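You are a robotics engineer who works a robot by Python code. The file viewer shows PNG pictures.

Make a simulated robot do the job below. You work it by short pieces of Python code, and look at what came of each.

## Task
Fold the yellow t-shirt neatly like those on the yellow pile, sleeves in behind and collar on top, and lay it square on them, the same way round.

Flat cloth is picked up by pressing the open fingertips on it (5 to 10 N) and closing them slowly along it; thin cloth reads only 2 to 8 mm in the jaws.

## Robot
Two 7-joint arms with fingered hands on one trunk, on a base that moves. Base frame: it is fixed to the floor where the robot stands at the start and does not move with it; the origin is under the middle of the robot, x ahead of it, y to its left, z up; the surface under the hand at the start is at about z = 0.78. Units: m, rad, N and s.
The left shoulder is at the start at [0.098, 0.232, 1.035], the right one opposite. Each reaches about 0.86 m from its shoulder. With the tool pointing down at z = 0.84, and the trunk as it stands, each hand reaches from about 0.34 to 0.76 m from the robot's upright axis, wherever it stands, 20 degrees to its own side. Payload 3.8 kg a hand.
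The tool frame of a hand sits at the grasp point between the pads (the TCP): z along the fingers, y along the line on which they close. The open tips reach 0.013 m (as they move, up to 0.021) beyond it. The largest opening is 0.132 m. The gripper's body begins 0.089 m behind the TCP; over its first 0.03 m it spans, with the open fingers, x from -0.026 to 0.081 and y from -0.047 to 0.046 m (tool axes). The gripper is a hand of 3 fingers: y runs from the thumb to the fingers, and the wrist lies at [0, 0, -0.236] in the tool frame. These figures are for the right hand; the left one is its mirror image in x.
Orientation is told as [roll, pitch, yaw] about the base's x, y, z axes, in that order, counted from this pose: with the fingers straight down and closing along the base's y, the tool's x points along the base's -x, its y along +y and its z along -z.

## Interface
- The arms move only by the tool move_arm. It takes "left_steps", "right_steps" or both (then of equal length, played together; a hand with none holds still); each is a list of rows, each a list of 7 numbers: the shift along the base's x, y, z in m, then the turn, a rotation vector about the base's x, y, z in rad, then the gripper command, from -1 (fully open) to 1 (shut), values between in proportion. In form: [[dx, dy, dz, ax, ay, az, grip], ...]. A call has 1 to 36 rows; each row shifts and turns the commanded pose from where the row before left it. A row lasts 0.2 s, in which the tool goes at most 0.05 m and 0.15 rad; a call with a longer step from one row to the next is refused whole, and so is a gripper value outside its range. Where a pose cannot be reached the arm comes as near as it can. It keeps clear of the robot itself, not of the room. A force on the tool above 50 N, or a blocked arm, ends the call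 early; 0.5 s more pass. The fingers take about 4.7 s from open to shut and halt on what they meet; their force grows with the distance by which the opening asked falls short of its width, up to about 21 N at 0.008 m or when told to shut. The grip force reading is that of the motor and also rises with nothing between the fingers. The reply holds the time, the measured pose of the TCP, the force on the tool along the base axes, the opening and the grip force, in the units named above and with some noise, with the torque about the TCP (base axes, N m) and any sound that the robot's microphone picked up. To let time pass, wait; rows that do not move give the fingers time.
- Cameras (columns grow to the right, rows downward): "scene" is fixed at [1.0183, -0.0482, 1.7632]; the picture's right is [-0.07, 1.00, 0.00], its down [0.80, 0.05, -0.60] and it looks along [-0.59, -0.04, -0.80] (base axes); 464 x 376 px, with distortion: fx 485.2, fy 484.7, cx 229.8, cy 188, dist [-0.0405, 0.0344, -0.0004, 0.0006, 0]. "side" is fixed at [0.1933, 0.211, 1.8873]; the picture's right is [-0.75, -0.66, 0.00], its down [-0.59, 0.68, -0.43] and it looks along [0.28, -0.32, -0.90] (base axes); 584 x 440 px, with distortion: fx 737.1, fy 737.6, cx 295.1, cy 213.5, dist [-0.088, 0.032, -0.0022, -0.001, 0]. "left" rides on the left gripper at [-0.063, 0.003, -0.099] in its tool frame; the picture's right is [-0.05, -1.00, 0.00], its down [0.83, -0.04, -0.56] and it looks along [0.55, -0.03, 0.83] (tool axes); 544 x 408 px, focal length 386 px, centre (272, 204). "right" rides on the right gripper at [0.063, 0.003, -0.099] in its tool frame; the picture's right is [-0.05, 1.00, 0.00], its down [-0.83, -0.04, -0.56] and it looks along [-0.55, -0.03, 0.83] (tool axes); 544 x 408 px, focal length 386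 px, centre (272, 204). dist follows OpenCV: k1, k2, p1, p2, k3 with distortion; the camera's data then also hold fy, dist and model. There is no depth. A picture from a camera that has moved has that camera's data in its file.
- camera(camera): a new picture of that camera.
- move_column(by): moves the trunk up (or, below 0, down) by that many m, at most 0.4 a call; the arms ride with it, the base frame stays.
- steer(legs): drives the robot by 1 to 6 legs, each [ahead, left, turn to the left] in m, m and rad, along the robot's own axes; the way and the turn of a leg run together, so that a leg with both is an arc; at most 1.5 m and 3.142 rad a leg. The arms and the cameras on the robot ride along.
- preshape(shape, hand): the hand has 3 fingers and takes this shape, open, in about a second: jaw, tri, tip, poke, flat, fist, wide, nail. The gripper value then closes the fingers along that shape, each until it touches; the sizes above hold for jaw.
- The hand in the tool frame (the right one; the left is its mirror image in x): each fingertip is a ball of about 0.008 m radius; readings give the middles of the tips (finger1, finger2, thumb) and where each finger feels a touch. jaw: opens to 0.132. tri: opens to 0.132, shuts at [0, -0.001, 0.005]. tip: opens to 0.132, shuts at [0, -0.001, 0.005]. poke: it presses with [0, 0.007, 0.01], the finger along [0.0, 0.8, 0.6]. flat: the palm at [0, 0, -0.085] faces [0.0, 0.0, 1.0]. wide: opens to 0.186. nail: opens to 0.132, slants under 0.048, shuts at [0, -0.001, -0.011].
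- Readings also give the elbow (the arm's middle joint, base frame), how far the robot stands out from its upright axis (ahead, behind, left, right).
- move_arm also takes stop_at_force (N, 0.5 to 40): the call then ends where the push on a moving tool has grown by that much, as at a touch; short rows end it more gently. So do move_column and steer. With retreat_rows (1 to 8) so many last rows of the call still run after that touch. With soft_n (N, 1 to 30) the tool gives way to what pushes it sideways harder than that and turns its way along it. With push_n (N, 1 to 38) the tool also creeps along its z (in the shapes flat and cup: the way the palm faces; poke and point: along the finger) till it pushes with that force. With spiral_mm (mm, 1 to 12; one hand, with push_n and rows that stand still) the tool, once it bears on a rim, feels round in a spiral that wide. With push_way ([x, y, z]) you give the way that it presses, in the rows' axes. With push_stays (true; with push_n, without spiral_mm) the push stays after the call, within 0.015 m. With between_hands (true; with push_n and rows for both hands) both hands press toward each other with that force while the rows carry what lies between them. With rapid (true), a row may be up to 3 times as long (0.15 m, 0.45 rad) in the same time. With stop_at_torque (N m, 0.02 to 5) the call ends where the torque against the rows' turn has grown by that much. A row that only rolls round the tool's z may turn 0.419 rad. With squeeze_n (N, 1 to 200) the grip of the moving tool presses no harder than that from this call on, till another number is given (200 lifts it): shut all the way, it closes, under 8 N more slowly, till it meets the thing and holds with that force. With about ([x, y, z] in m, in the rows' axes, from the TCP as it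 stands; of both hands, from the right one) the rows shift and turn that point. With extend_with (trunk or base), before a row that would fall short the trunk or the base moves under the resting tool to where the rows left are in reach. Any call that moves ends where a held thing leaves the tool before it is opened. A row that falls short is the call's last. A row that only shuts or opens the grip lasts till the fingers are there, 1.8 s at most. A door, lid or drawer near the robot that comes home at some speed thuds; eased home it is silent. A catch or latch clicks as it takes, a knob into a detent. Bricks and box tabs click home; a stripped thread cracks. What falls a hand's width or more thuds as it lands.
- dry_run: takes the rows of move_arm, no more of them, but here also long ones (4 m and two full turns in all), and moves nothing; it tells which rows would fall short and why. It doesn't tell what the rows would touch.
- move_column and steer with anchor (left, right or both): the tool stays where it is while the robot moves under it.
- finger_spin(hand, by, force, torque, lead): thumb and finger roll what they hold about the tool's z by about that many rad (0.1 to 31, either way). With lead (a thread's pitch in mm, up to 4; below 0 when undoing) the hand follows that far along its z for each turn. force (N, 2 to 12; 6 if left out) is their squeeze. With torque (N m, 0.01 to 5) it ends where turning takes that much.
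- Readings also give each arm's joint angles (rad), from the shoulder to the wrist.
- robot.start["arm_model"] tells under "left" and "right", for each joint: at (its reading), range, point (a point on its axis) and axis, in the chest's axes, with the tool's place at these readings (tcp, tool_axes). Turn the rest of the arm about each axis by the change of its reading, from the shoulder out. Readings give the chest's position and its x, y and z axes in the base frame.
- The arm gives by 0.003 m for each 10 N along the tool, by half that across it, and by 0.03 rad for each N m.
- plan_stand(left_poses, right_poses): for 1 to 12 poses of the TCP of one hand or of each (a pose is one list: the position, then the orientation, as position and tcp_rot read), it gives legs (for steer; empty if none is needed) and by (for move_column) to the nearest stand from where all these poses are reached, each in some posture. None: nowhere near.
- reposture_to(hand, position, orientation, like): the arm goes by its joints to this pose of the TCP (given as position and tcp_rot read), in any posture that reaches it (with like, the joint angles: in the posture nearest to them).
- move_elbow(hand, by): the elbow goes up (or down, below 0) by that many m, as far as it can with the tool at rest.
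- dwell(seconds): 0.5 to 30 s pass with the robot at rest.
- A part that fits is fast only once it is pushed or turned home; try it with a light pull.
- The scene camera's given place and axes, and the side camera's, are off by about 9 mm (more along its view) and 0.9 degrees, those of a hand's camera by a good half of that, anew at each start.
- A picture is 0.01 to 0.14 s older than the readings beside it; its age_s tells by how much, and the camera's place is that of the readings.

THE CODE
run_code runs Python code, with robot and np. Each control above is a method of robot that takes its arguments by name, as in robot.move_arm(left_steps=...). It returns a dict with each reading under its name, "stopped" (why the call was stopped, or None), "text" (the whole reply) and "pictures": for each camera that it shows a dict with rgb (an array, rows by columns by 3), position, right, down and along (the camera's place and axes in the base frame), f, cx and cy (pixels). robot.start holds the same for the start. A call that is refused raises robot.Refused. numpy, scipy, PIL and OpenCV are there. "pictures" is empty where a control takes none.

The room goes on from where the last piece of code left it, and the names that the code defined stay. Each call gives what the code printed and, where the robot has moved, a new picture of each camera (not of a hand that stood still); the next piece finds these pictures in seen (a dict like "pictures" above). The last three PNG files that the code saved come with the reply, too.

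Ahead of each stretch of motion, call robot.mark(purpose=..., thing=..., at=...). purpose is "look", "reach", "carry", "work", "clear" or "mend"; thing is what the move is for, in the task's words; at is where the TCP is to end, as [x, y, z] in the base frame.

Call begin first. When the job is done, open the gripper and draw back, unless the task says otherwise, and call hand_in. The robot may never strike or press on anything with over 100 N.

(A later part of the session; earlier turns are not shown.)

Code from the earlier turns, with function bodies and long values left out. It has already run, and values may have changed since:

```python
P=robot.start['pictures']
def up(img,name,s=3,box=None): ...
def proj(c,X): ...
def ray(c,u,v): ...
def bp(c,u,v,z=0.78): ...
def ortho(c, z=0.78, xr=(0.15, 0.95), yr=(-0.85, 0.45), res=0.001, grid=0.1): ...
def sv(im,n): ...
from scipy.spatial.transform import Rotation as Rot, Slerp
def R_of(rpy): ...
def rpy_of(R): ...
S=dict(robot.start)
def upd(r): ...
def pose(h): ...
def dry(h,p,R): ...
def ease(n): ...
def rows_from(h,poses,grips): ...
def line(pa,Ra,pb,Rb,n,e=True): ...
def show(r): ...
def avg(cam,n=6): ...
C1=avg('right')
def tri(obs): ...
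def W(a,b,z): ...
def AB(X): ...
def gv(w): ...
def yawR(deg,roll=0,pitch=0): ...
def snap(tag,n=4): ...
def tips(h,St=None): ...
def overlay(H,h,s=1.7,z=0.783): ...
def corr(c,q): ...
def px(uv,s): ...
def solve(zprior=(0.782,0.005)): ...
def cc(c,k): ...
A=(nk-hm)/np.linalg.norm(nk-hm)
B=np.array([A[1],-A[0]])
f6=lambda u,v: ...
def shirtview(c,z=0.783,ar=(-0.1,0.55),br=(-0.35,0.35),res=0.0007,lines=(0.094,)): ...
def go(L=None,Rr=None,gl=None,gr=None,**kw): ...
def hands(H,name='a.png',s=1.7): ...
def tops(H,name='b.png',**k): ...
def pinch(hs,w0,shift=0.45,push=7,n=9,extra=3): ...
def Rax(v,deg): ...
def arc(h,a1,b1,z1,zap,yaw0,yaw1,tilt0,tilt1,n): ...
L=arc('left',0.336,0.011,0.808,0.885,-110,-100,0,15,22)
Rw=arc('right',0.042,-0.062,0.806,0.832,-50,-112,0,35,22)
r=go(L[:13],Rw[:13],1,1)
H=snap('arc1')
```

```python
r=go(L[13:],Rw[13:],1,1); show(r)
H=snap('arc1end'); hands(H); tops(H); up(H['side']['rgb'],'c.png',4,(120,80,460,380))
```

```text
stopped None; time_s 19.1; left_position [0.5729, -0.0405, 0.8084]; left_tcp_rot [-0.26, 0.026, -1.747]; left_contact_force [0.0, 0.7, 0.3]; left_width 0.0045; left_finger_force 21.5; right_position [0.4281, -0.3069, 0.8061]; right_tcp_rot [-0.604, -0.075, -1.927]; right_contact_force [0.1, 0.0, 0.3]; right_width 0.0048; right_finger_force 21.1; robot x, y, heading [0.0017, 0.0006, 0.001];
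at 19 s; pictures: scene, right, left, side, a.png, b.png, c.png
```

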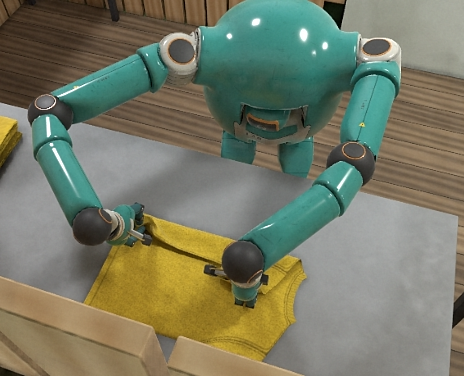

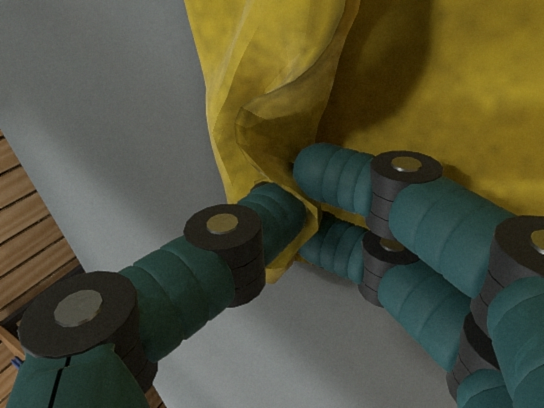

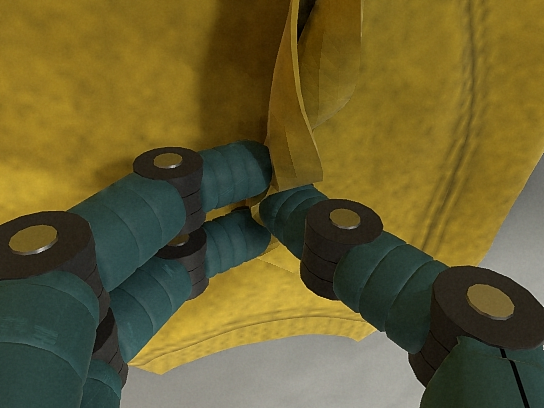

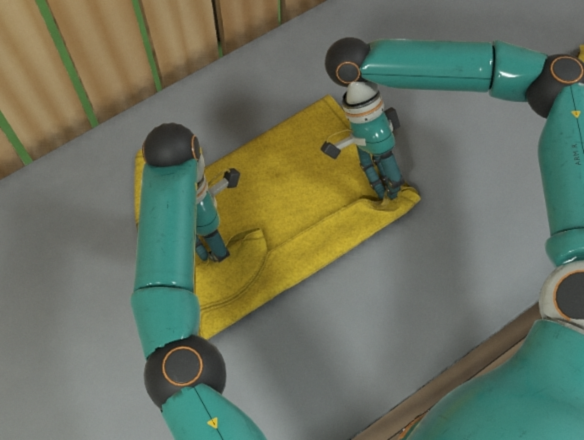

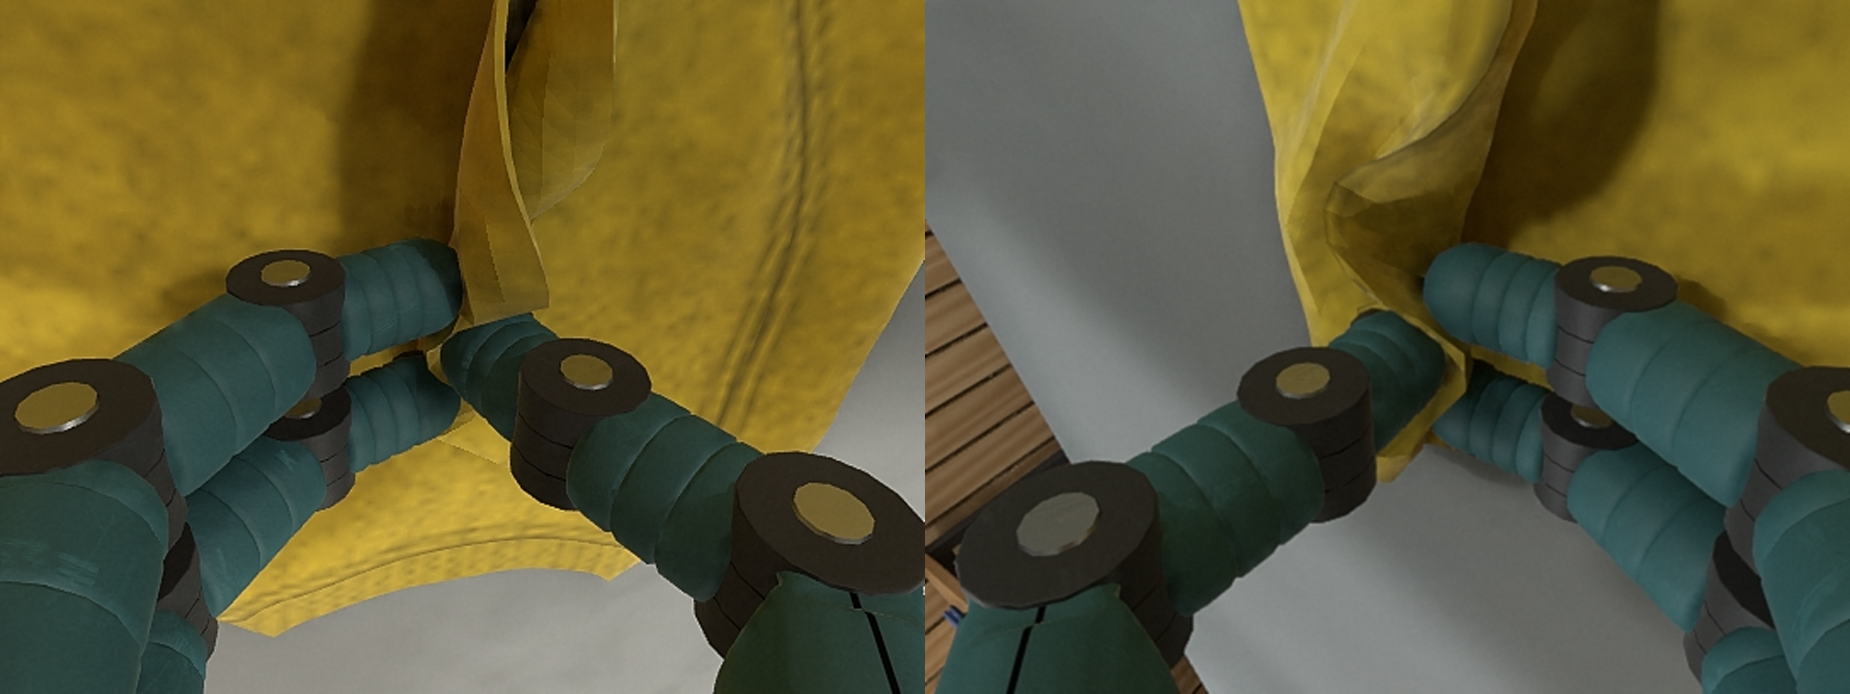

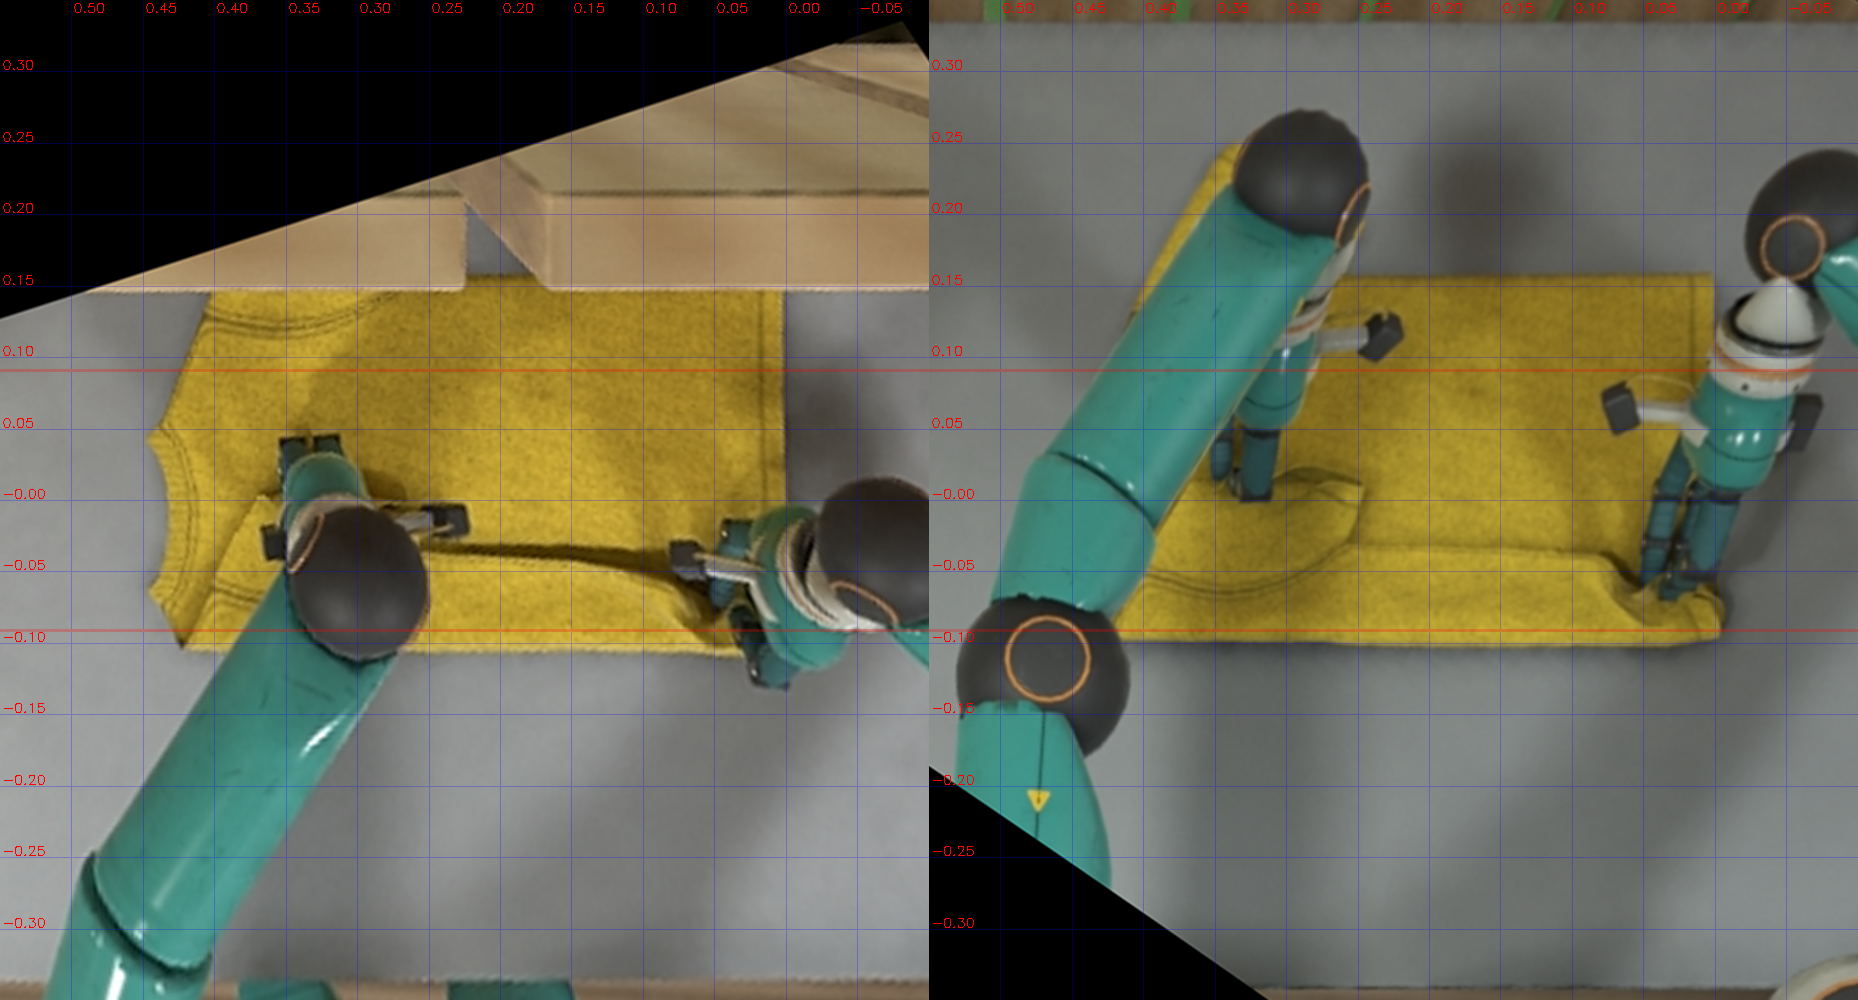

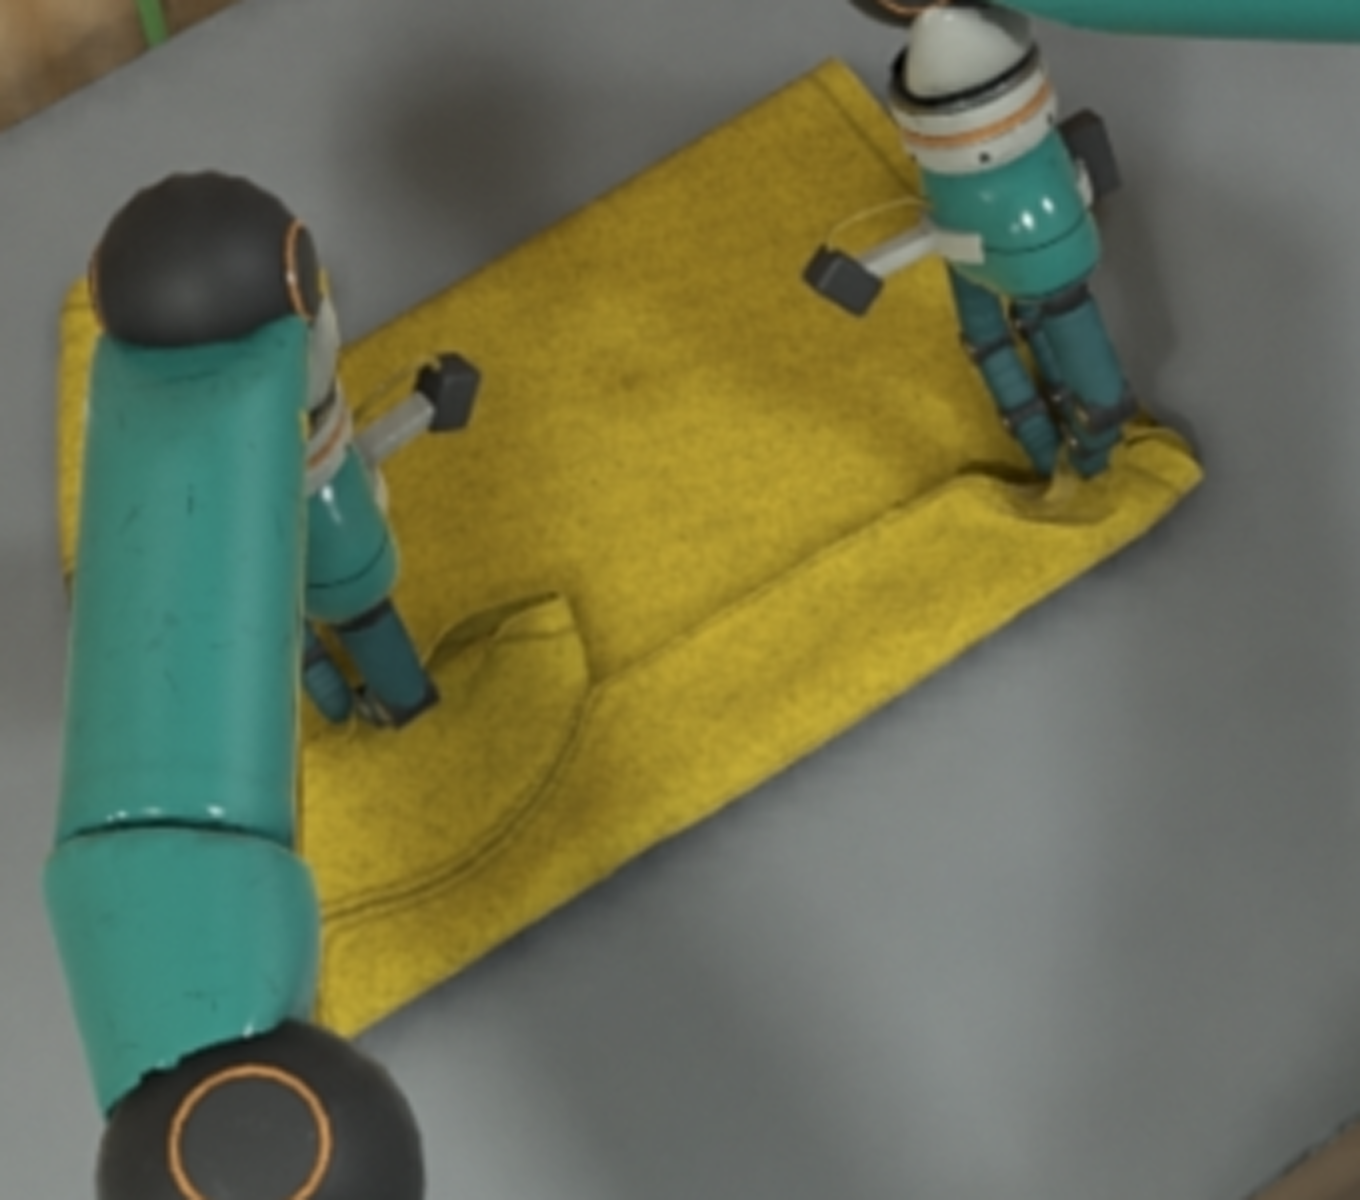

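```python
def release(hs,w=0.036,n=6,sign=1,extra=None):
    a={}
    for h in hs:
        p,R=pose(h); y=R[:,1].copy(); yh=y.copy(); yh[2]=0
        sg=sign[h] if isinstance(sign,dict) else sign
        d=sg*yh*w/2; d[2]=abs(y[2])*w/2
        if extra is not None: d=d+extra[h]
        ws=np.linspace(0.004,w,n+1)[1:]
        a[h+'_steps']=[[*(d/n),0,0,0,gv(x)] for x in ws]
    return a
robot.mark(purpose='clear',thing='yellow t-shirt, near flap',at=list(W(0.336,0.03,0.81)))
a=release(['left','right'])
for row in a['left_steps']: row[3:6]=list(np.array([*A,0])*np.radians(-7)/6)
r=upd(robot.move_arm(**a)); show(r)
H=snap('rel1'); hands(H); up(H['side']['rgb'],'c.png',4,(120,80,460,380))
```

```text
stopped None; time_s 20.9; left_position [0.5904, -0.0433, 0.8132]; left_tcp_rot [-0.136, 0.014, -1.745]; left_contact_force [-0.2, 0.1, 0.1]; left_width 0.0349; left_finger_force 0.1; right_position [0.4424, -0.3123, 0.8161]; right_tcp_rot [-0.602, -0.075, -1.925]; right_contact_force [0.0, 0.0, 0.0]; right_width 0.0355; right_finger_force 0.1; robot x, y, heading [0.0017, 0.0006, 0.001];
at 21 s; pictures: scene, right, left, side, a.png, c.png
```

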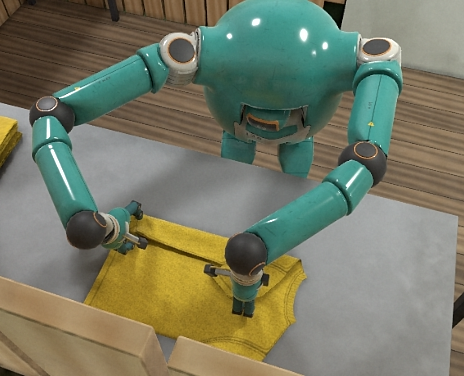

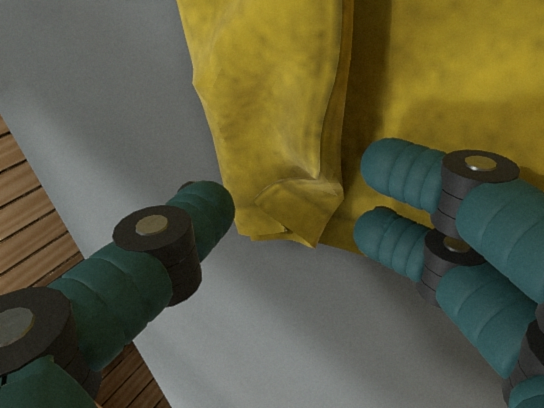

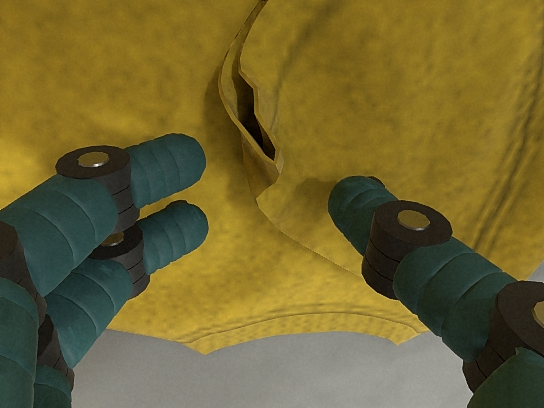

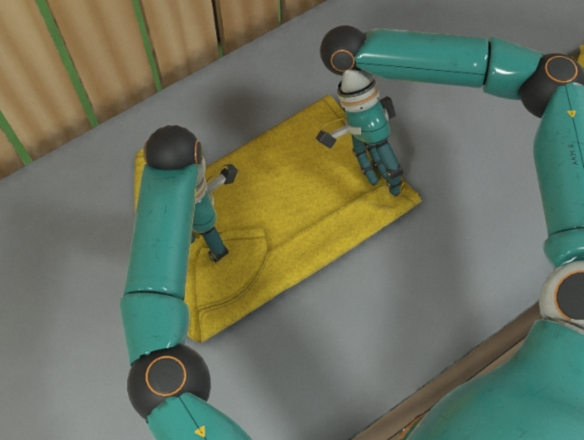

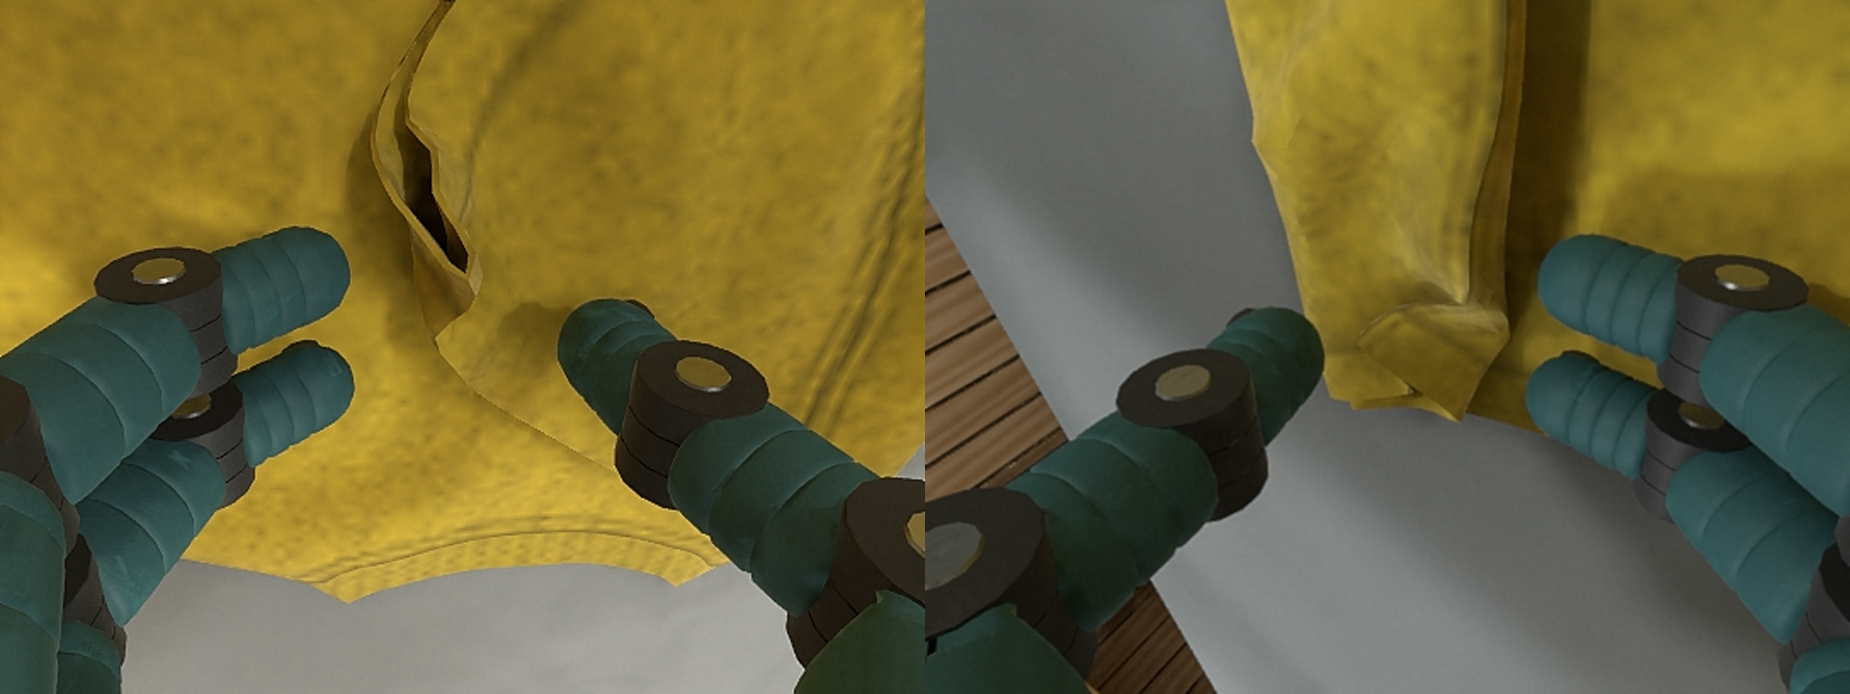

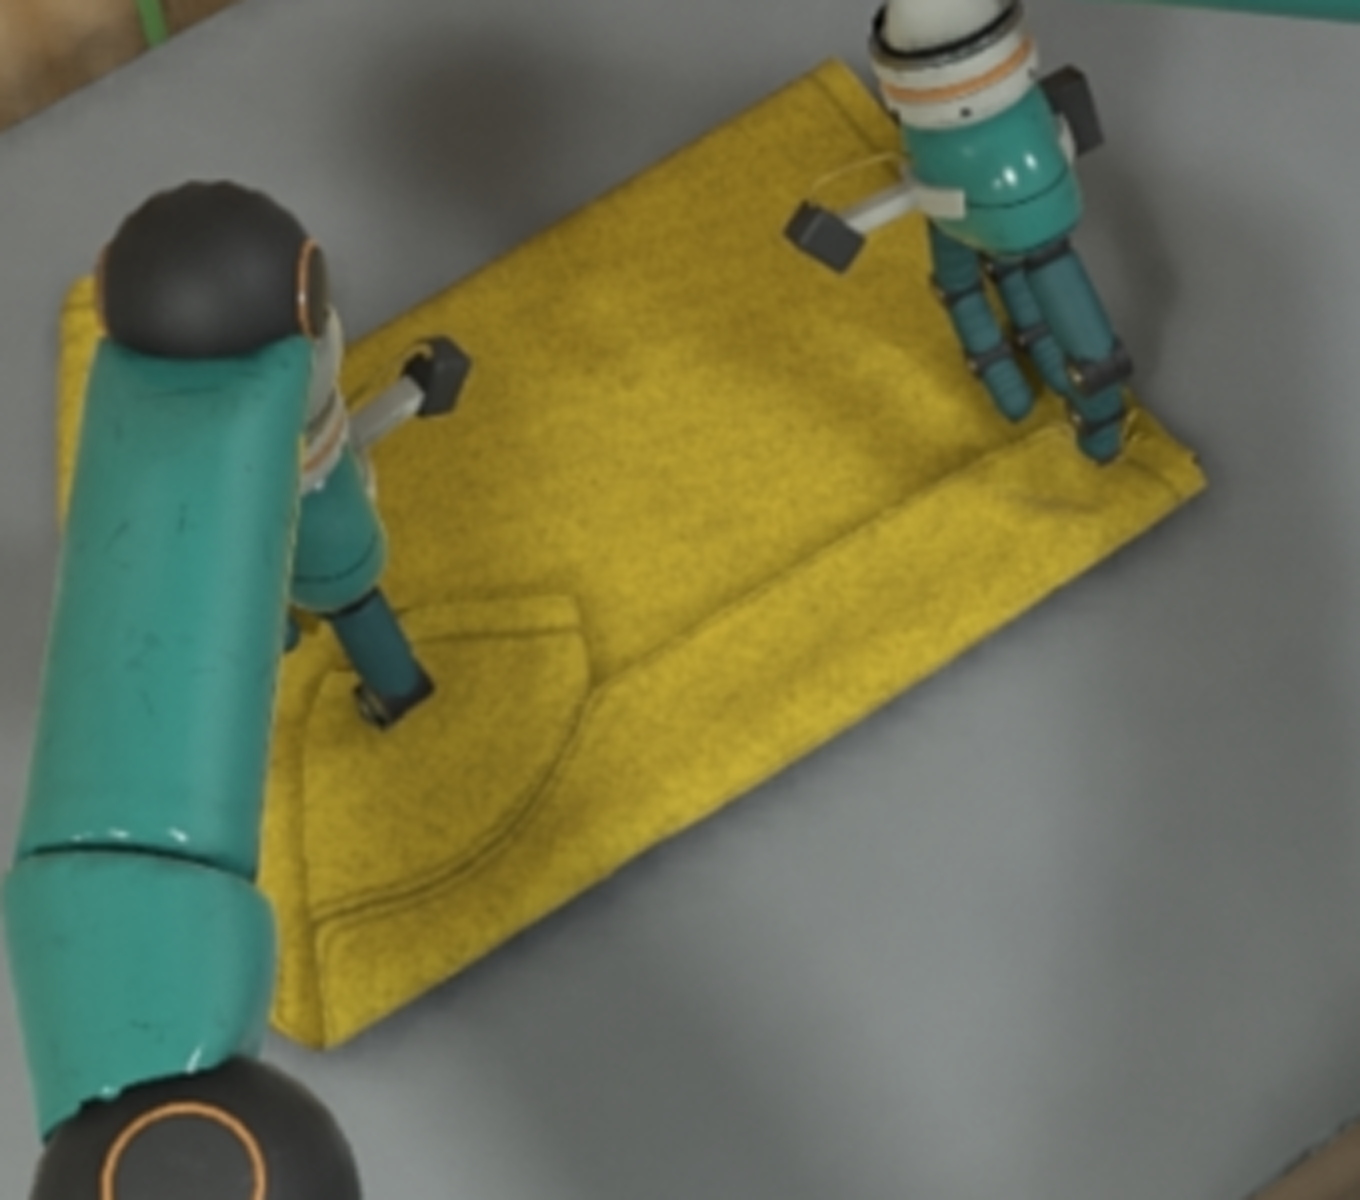

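```python
cr=cc(H['right'],'right'); cl=cc(H['left'],'left'); cs=cc(H['side'],'side')
for z in(0.79,0.80):
    print(z,'R',[AB(bp(cr,*uv,z=z)).round(3) for uv in[(256,203),(342,197),(312,247),(275,181),(238,235)]])
    print(z,'L',[AB(bp(cl,*uv,z=z)).round(3) for uv in[(280,163),(257,203),(220,75)]])
for h in('left','right'): print(h,[np.r_[AB(t),t[2]].round(3) for t in tips(h)])
def at_tip(h,i,X,R): return (np.array(X)-R@np.array(S[h+'_fingertips'][i]),R)
def chain(h,keys,ns,e=False):
    p,R=pose(h); out=[]
    for (q,Qm),n in zip(keys,ns): out+=line(p,R,q,Qm,n,e); p,R=q,Qm
    return out
RL=Rax(A,-8)@yawR(-102); RR=Rax(A,-8)@yawR(-112)
L=chain('left',[at_tip('left',2,W(0.332,0.012,0.800),RL),at_tip('left',2,W(0.334,0.075,0.796),RL)],[7,7])
Rw=chain('right',[at_tip('right',2,W(0.028,-0.078,0.803),RR),at_tip('right',2,W(0.006,-0.022,0.797),RR)],[7,7])
g0=gv(0.036)
print(robot.dry_run(left_steps=rows_from('left',L,[g0]*14),right_steps=rows_from('right',Rw,[g0]*14))['text'])
print([round(float((p+R@np.array(S['right_fingertips'][1]))[2]),3) for p,R in Rw])
```

```text
0.79 R [array([ 0.017, -0.09 ]), array([ 0.029, -0.049]), array([ 0.001, -0.065]), array([ 0.031, -0.077]), array([-0.006, -0.107])]
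0.79 L [array([0.336, 0.021]), array([0.352, 0.027]), array([0.308, 0.043])]
0.8 R [array([ 0.026, -0.08 ]), array([ 0.037, -0.043]), array([ 0.011, -0.057]), array([ 0.038, -0.069]), array([ 0.005, -0.095])]
0.8 L [array([0.331, 0.023]), array([0.346, 0.029]), array([0.306, 0.043])]
left [array([0.328, 0.054, 0.804]), array([0.352, 0.053, 0.805]), array([0.336, 0.001, 0.813])]
right [array([ 0.049, -0.027,  0.797]), array([ 0.026, -0.03 ,  0.798]), array([ 0.043, -0.071,  0.828])]
every row is in reach
left fingertips at the last pose, as now bent (base frame): [[0.684, -0.082, 0.802], [0.689, -0.058, 0.802], [0.635, -0.059, 0.796]]
right fingertips at the last pose, as now bent (base frame): [[0.511, -0.361, 0.802], [0.502, -0.383, 0.802], [0.458, -0.352, 0.796]]
[0.799, 0.8, 0.802, 0.803, 0.805, 0.806, 0.808, 0.807, 0.806, 0.806, 0.805, 0.804, 0.803, 0.802]
at 21 s; pictures: scene, side
```

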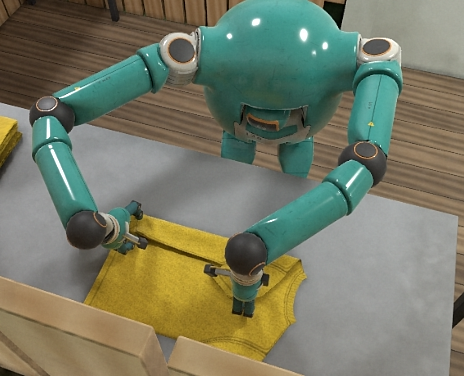

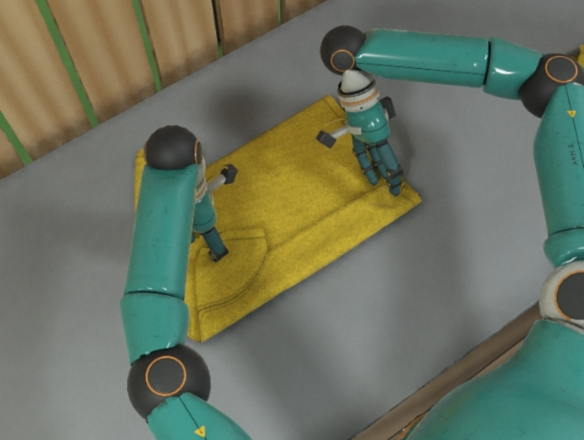

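```python
Rw=chain('right',[at_tip('right',2,W(0.042,-0.089,0.803),RR),at_tip('right',2,W(0.004,-0.022,0.797),RR)],[7,7])
robot.mark(purpose='work',thing='yellow t-shirt, smooth the curled corners of the near flap',at=list(L[-1][0]))
r=go(L,Rw,g0,g0); show(r)
H=snap('sweep1'); hands(H); tops(H); up(H['side']['rgb'],'c.png',4,(120,80,460,380))
```

```text
stopped None; time_s 24.2; left_position [0.6605, -0.0651, 0.8039]; left_tcp_rot [0.136, -0.007, -1.782]; left_contact_force [-0.8, 0.2, 0.8]; left_width 0.0352; left_finger_force 0.1; right_position [0.4814, -0.3641, 0.8032]; right_tcp_rot [0.134, 0.021, -1.956]; right_contact_force [0.2, 0.3, 0.1]; right_width 0.0358; right_finger_force 0.1; robot x, y, heading [0.0017, 0.0006, 0.001];
at 24 s; pictures: scene, right, left, side, a.png, b.png, c.png
```

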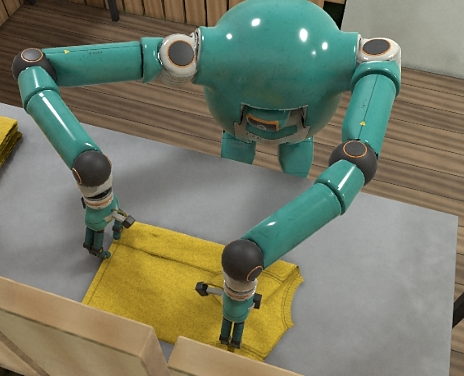

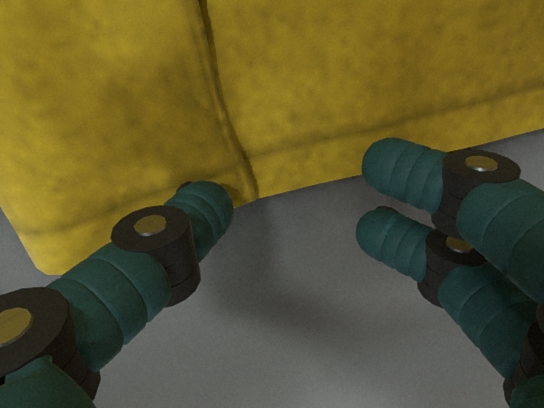

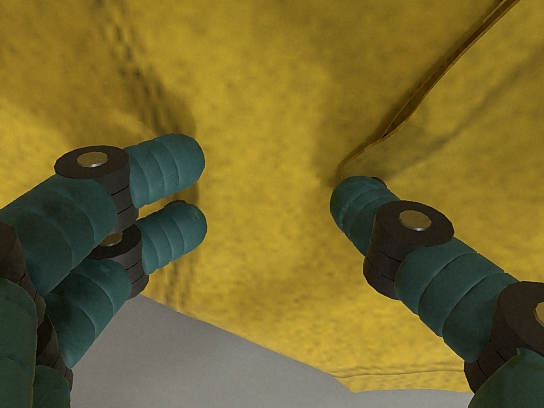

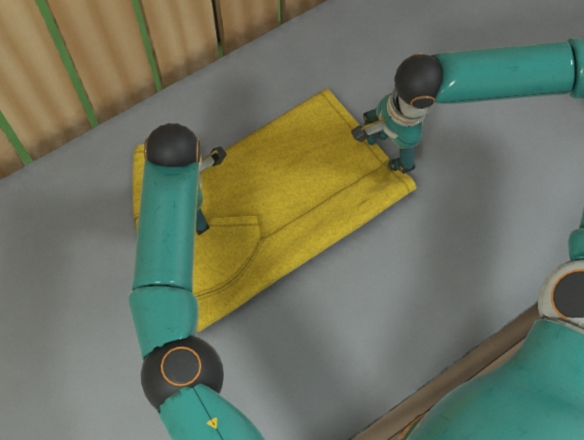

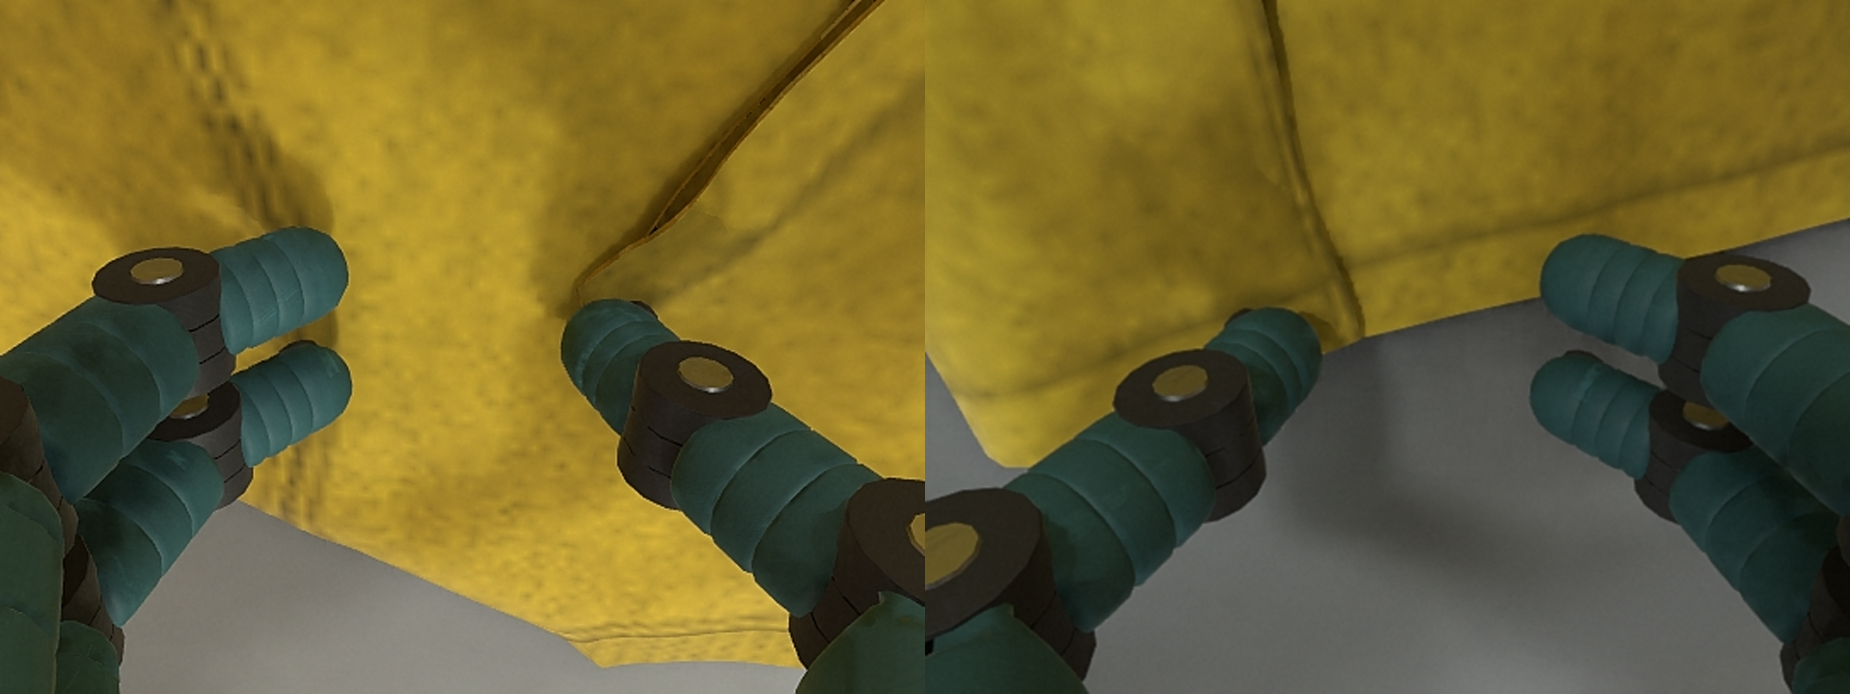

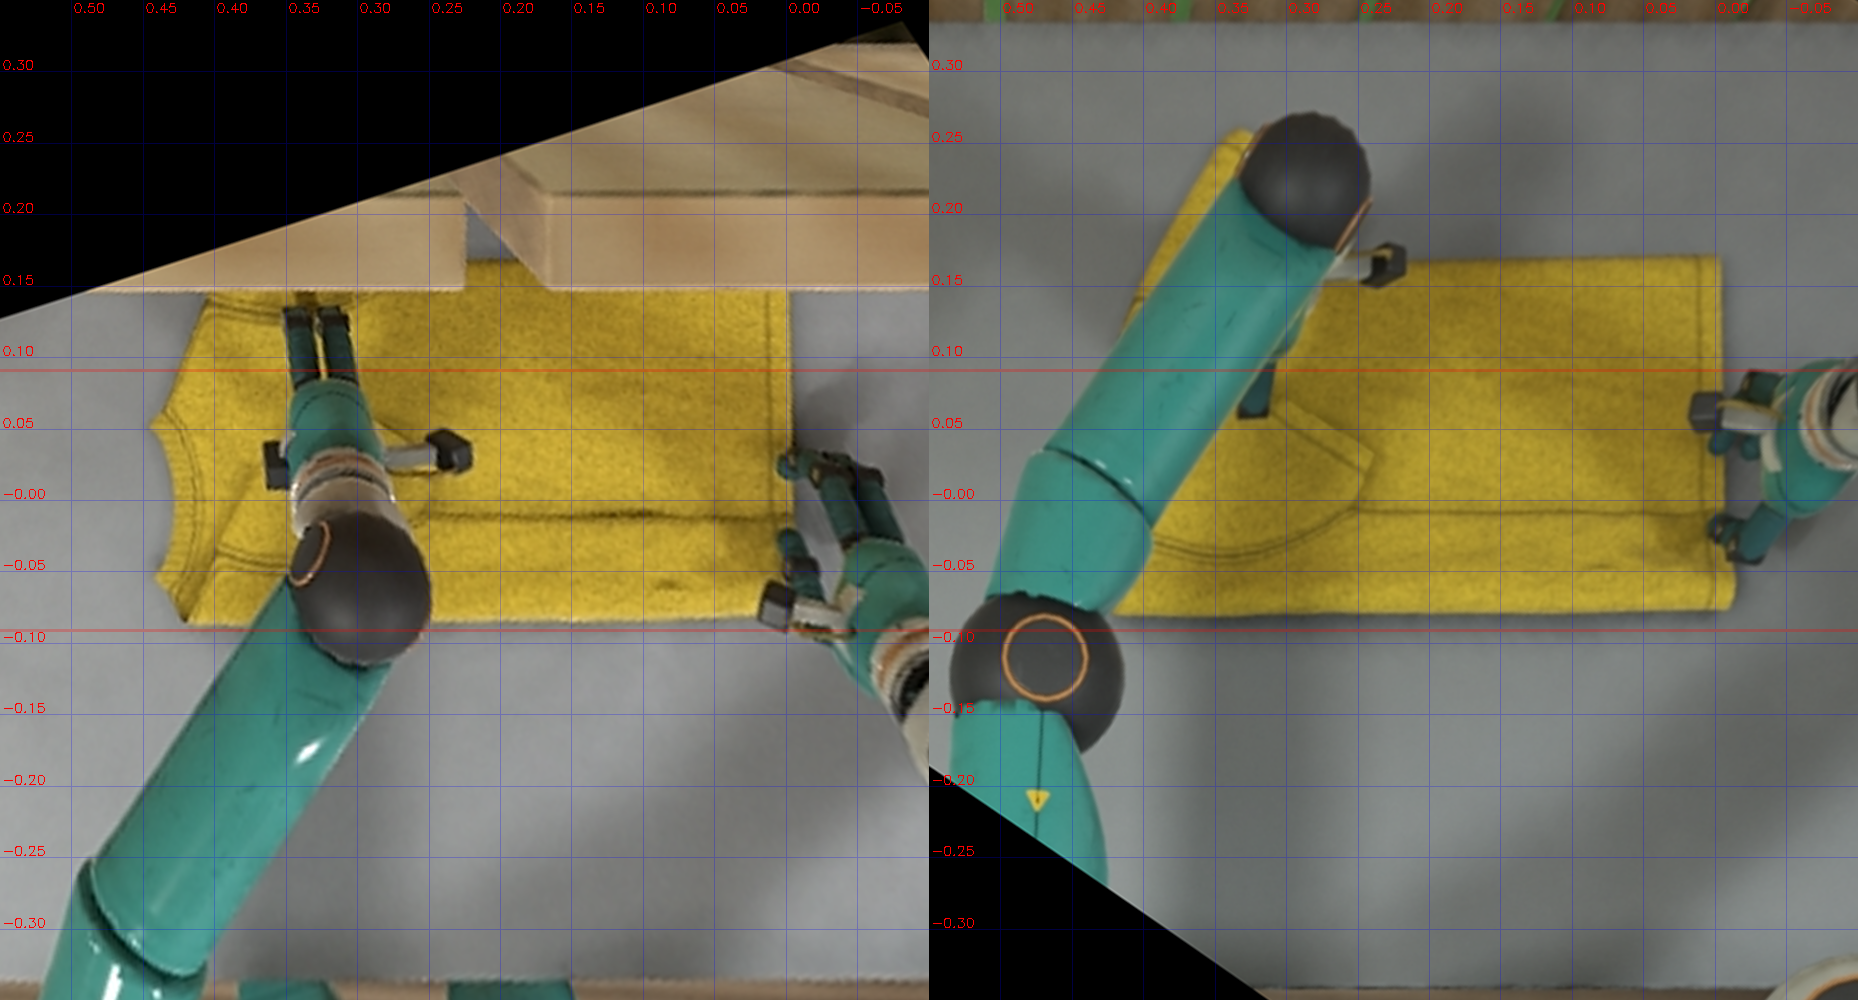

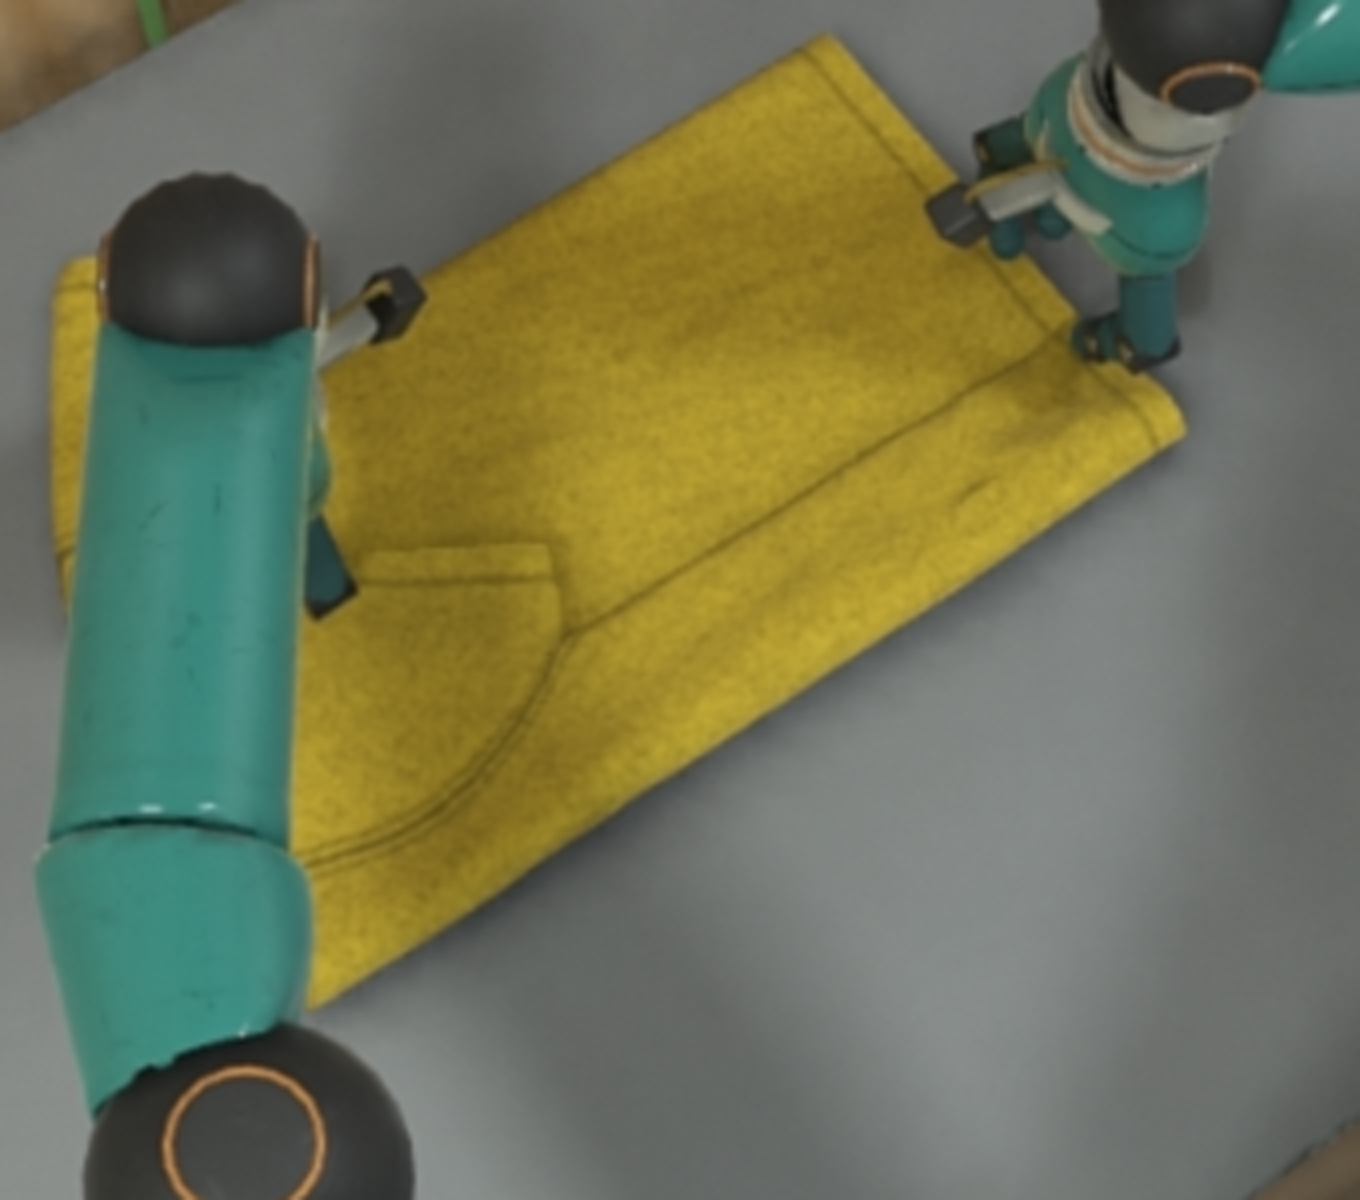

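```python
def P6(p,R): return [float(x) for x in list(p)+list(rpy_of(R))]
LP=[P6(W(0.333,0.23,0.794),yawR(-104)),P6(W(0.333,-0.02,0.81),Rax(A,-40)@yawR(-104))]
RP=[P6(W(0.02,0.145,0.794),yawR(-104)),P6(W(0.02,0.07,0.81),Rax(A,-40)@yawR(-104))]
print(robot.plan_stand(left_poses=LP,right_poses=RP)['text'])
LP2=LP+[P6(W(0.03,0.065,0.797),yawR(-14.6)),P6(W(0.39,0.065,0.82),Rax(B,-20)@yawR(-14.6))]
RP2=RP+[P6(W(0.03,-0.055,0.797),yawR(-14.6)),P6(W(0.39,-0.055,0.82),Rax(B,-20)@yawR(-14.6))]
print(robot.plan_stand(left_poses=LP2,right_poses=RP2)['text'])
sc=cc(H['scene'],'scene')
for nm,uv in dict(benchleg=(114,20),fence1=(180,24),fence2=(60,12),slab=(340,60),slab2=(463,78),fenceL=(5,24),tableleg=(455,325)).items(): print(nm,bp(sc,*uv,z=0).round(2))
c=cc(C1,'right')
for nm,uv in dict(tcorner=(85,285),tfar=(528,351)).items(): print(nm,bp(c,*uv,z=0.779).round(3))
for nm,uv in dict(f1=(65,310),f2=(310,344),leg=(165,314)).items(): print(nm,bp(c,*uv,z=0).round(2))
# width of the legs, from two views, tells how far forward they stand
cl0=cc(P['left'],'left')
for c_,u1,u2 in((cl0,(205,320),(360,330)),(sc,(312,160),(221,155))):
    d1=ray(c_,*u1);d2=ray(c_,*u2); s=-2*c_['position'][1]/(d1[1]+d2[1]); print(s,c_['position']+s*d1,c_['position']+s*d2)
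```

```text
legs: [[0.15, 0.075, 0.0], [0.0, 0.0, -0.524]]
by: 0.1
legs: None
by: None
benchleg [-1.53 -0.93  0.  ]
fence1 [-1.51 -0.52  0.  ]
fence2 [-1.6  -1.29  0.  ]
slab [-1.23  0.43  0.  ]
slab2 [-1.12  1.09  0.  ]
fenceL [-1.46 -1.6   0.  ]
tableleg [0.3  0.75 0.  ]
tcorner [-0.013 -0.894  0.779]
tfar [ 0.648 -1.058  0.779]
f1 [-0.68 -1.81  0.  ]
f2 [ 0.4  -2.08  0.  ]
leg [-0.25 -1.85  0.  ]
0.8391534458768484 [-0.07660525  0.15773902  0.5452914 ] [-0.06880854 -0.15773902  0.56484601]
1.6039782412754795 [-0.0085748   0.14892936  0.55171326] [-0.0168565  -0.14892936  0.5460638 ]
at 24 s; pictures: scene, side
```

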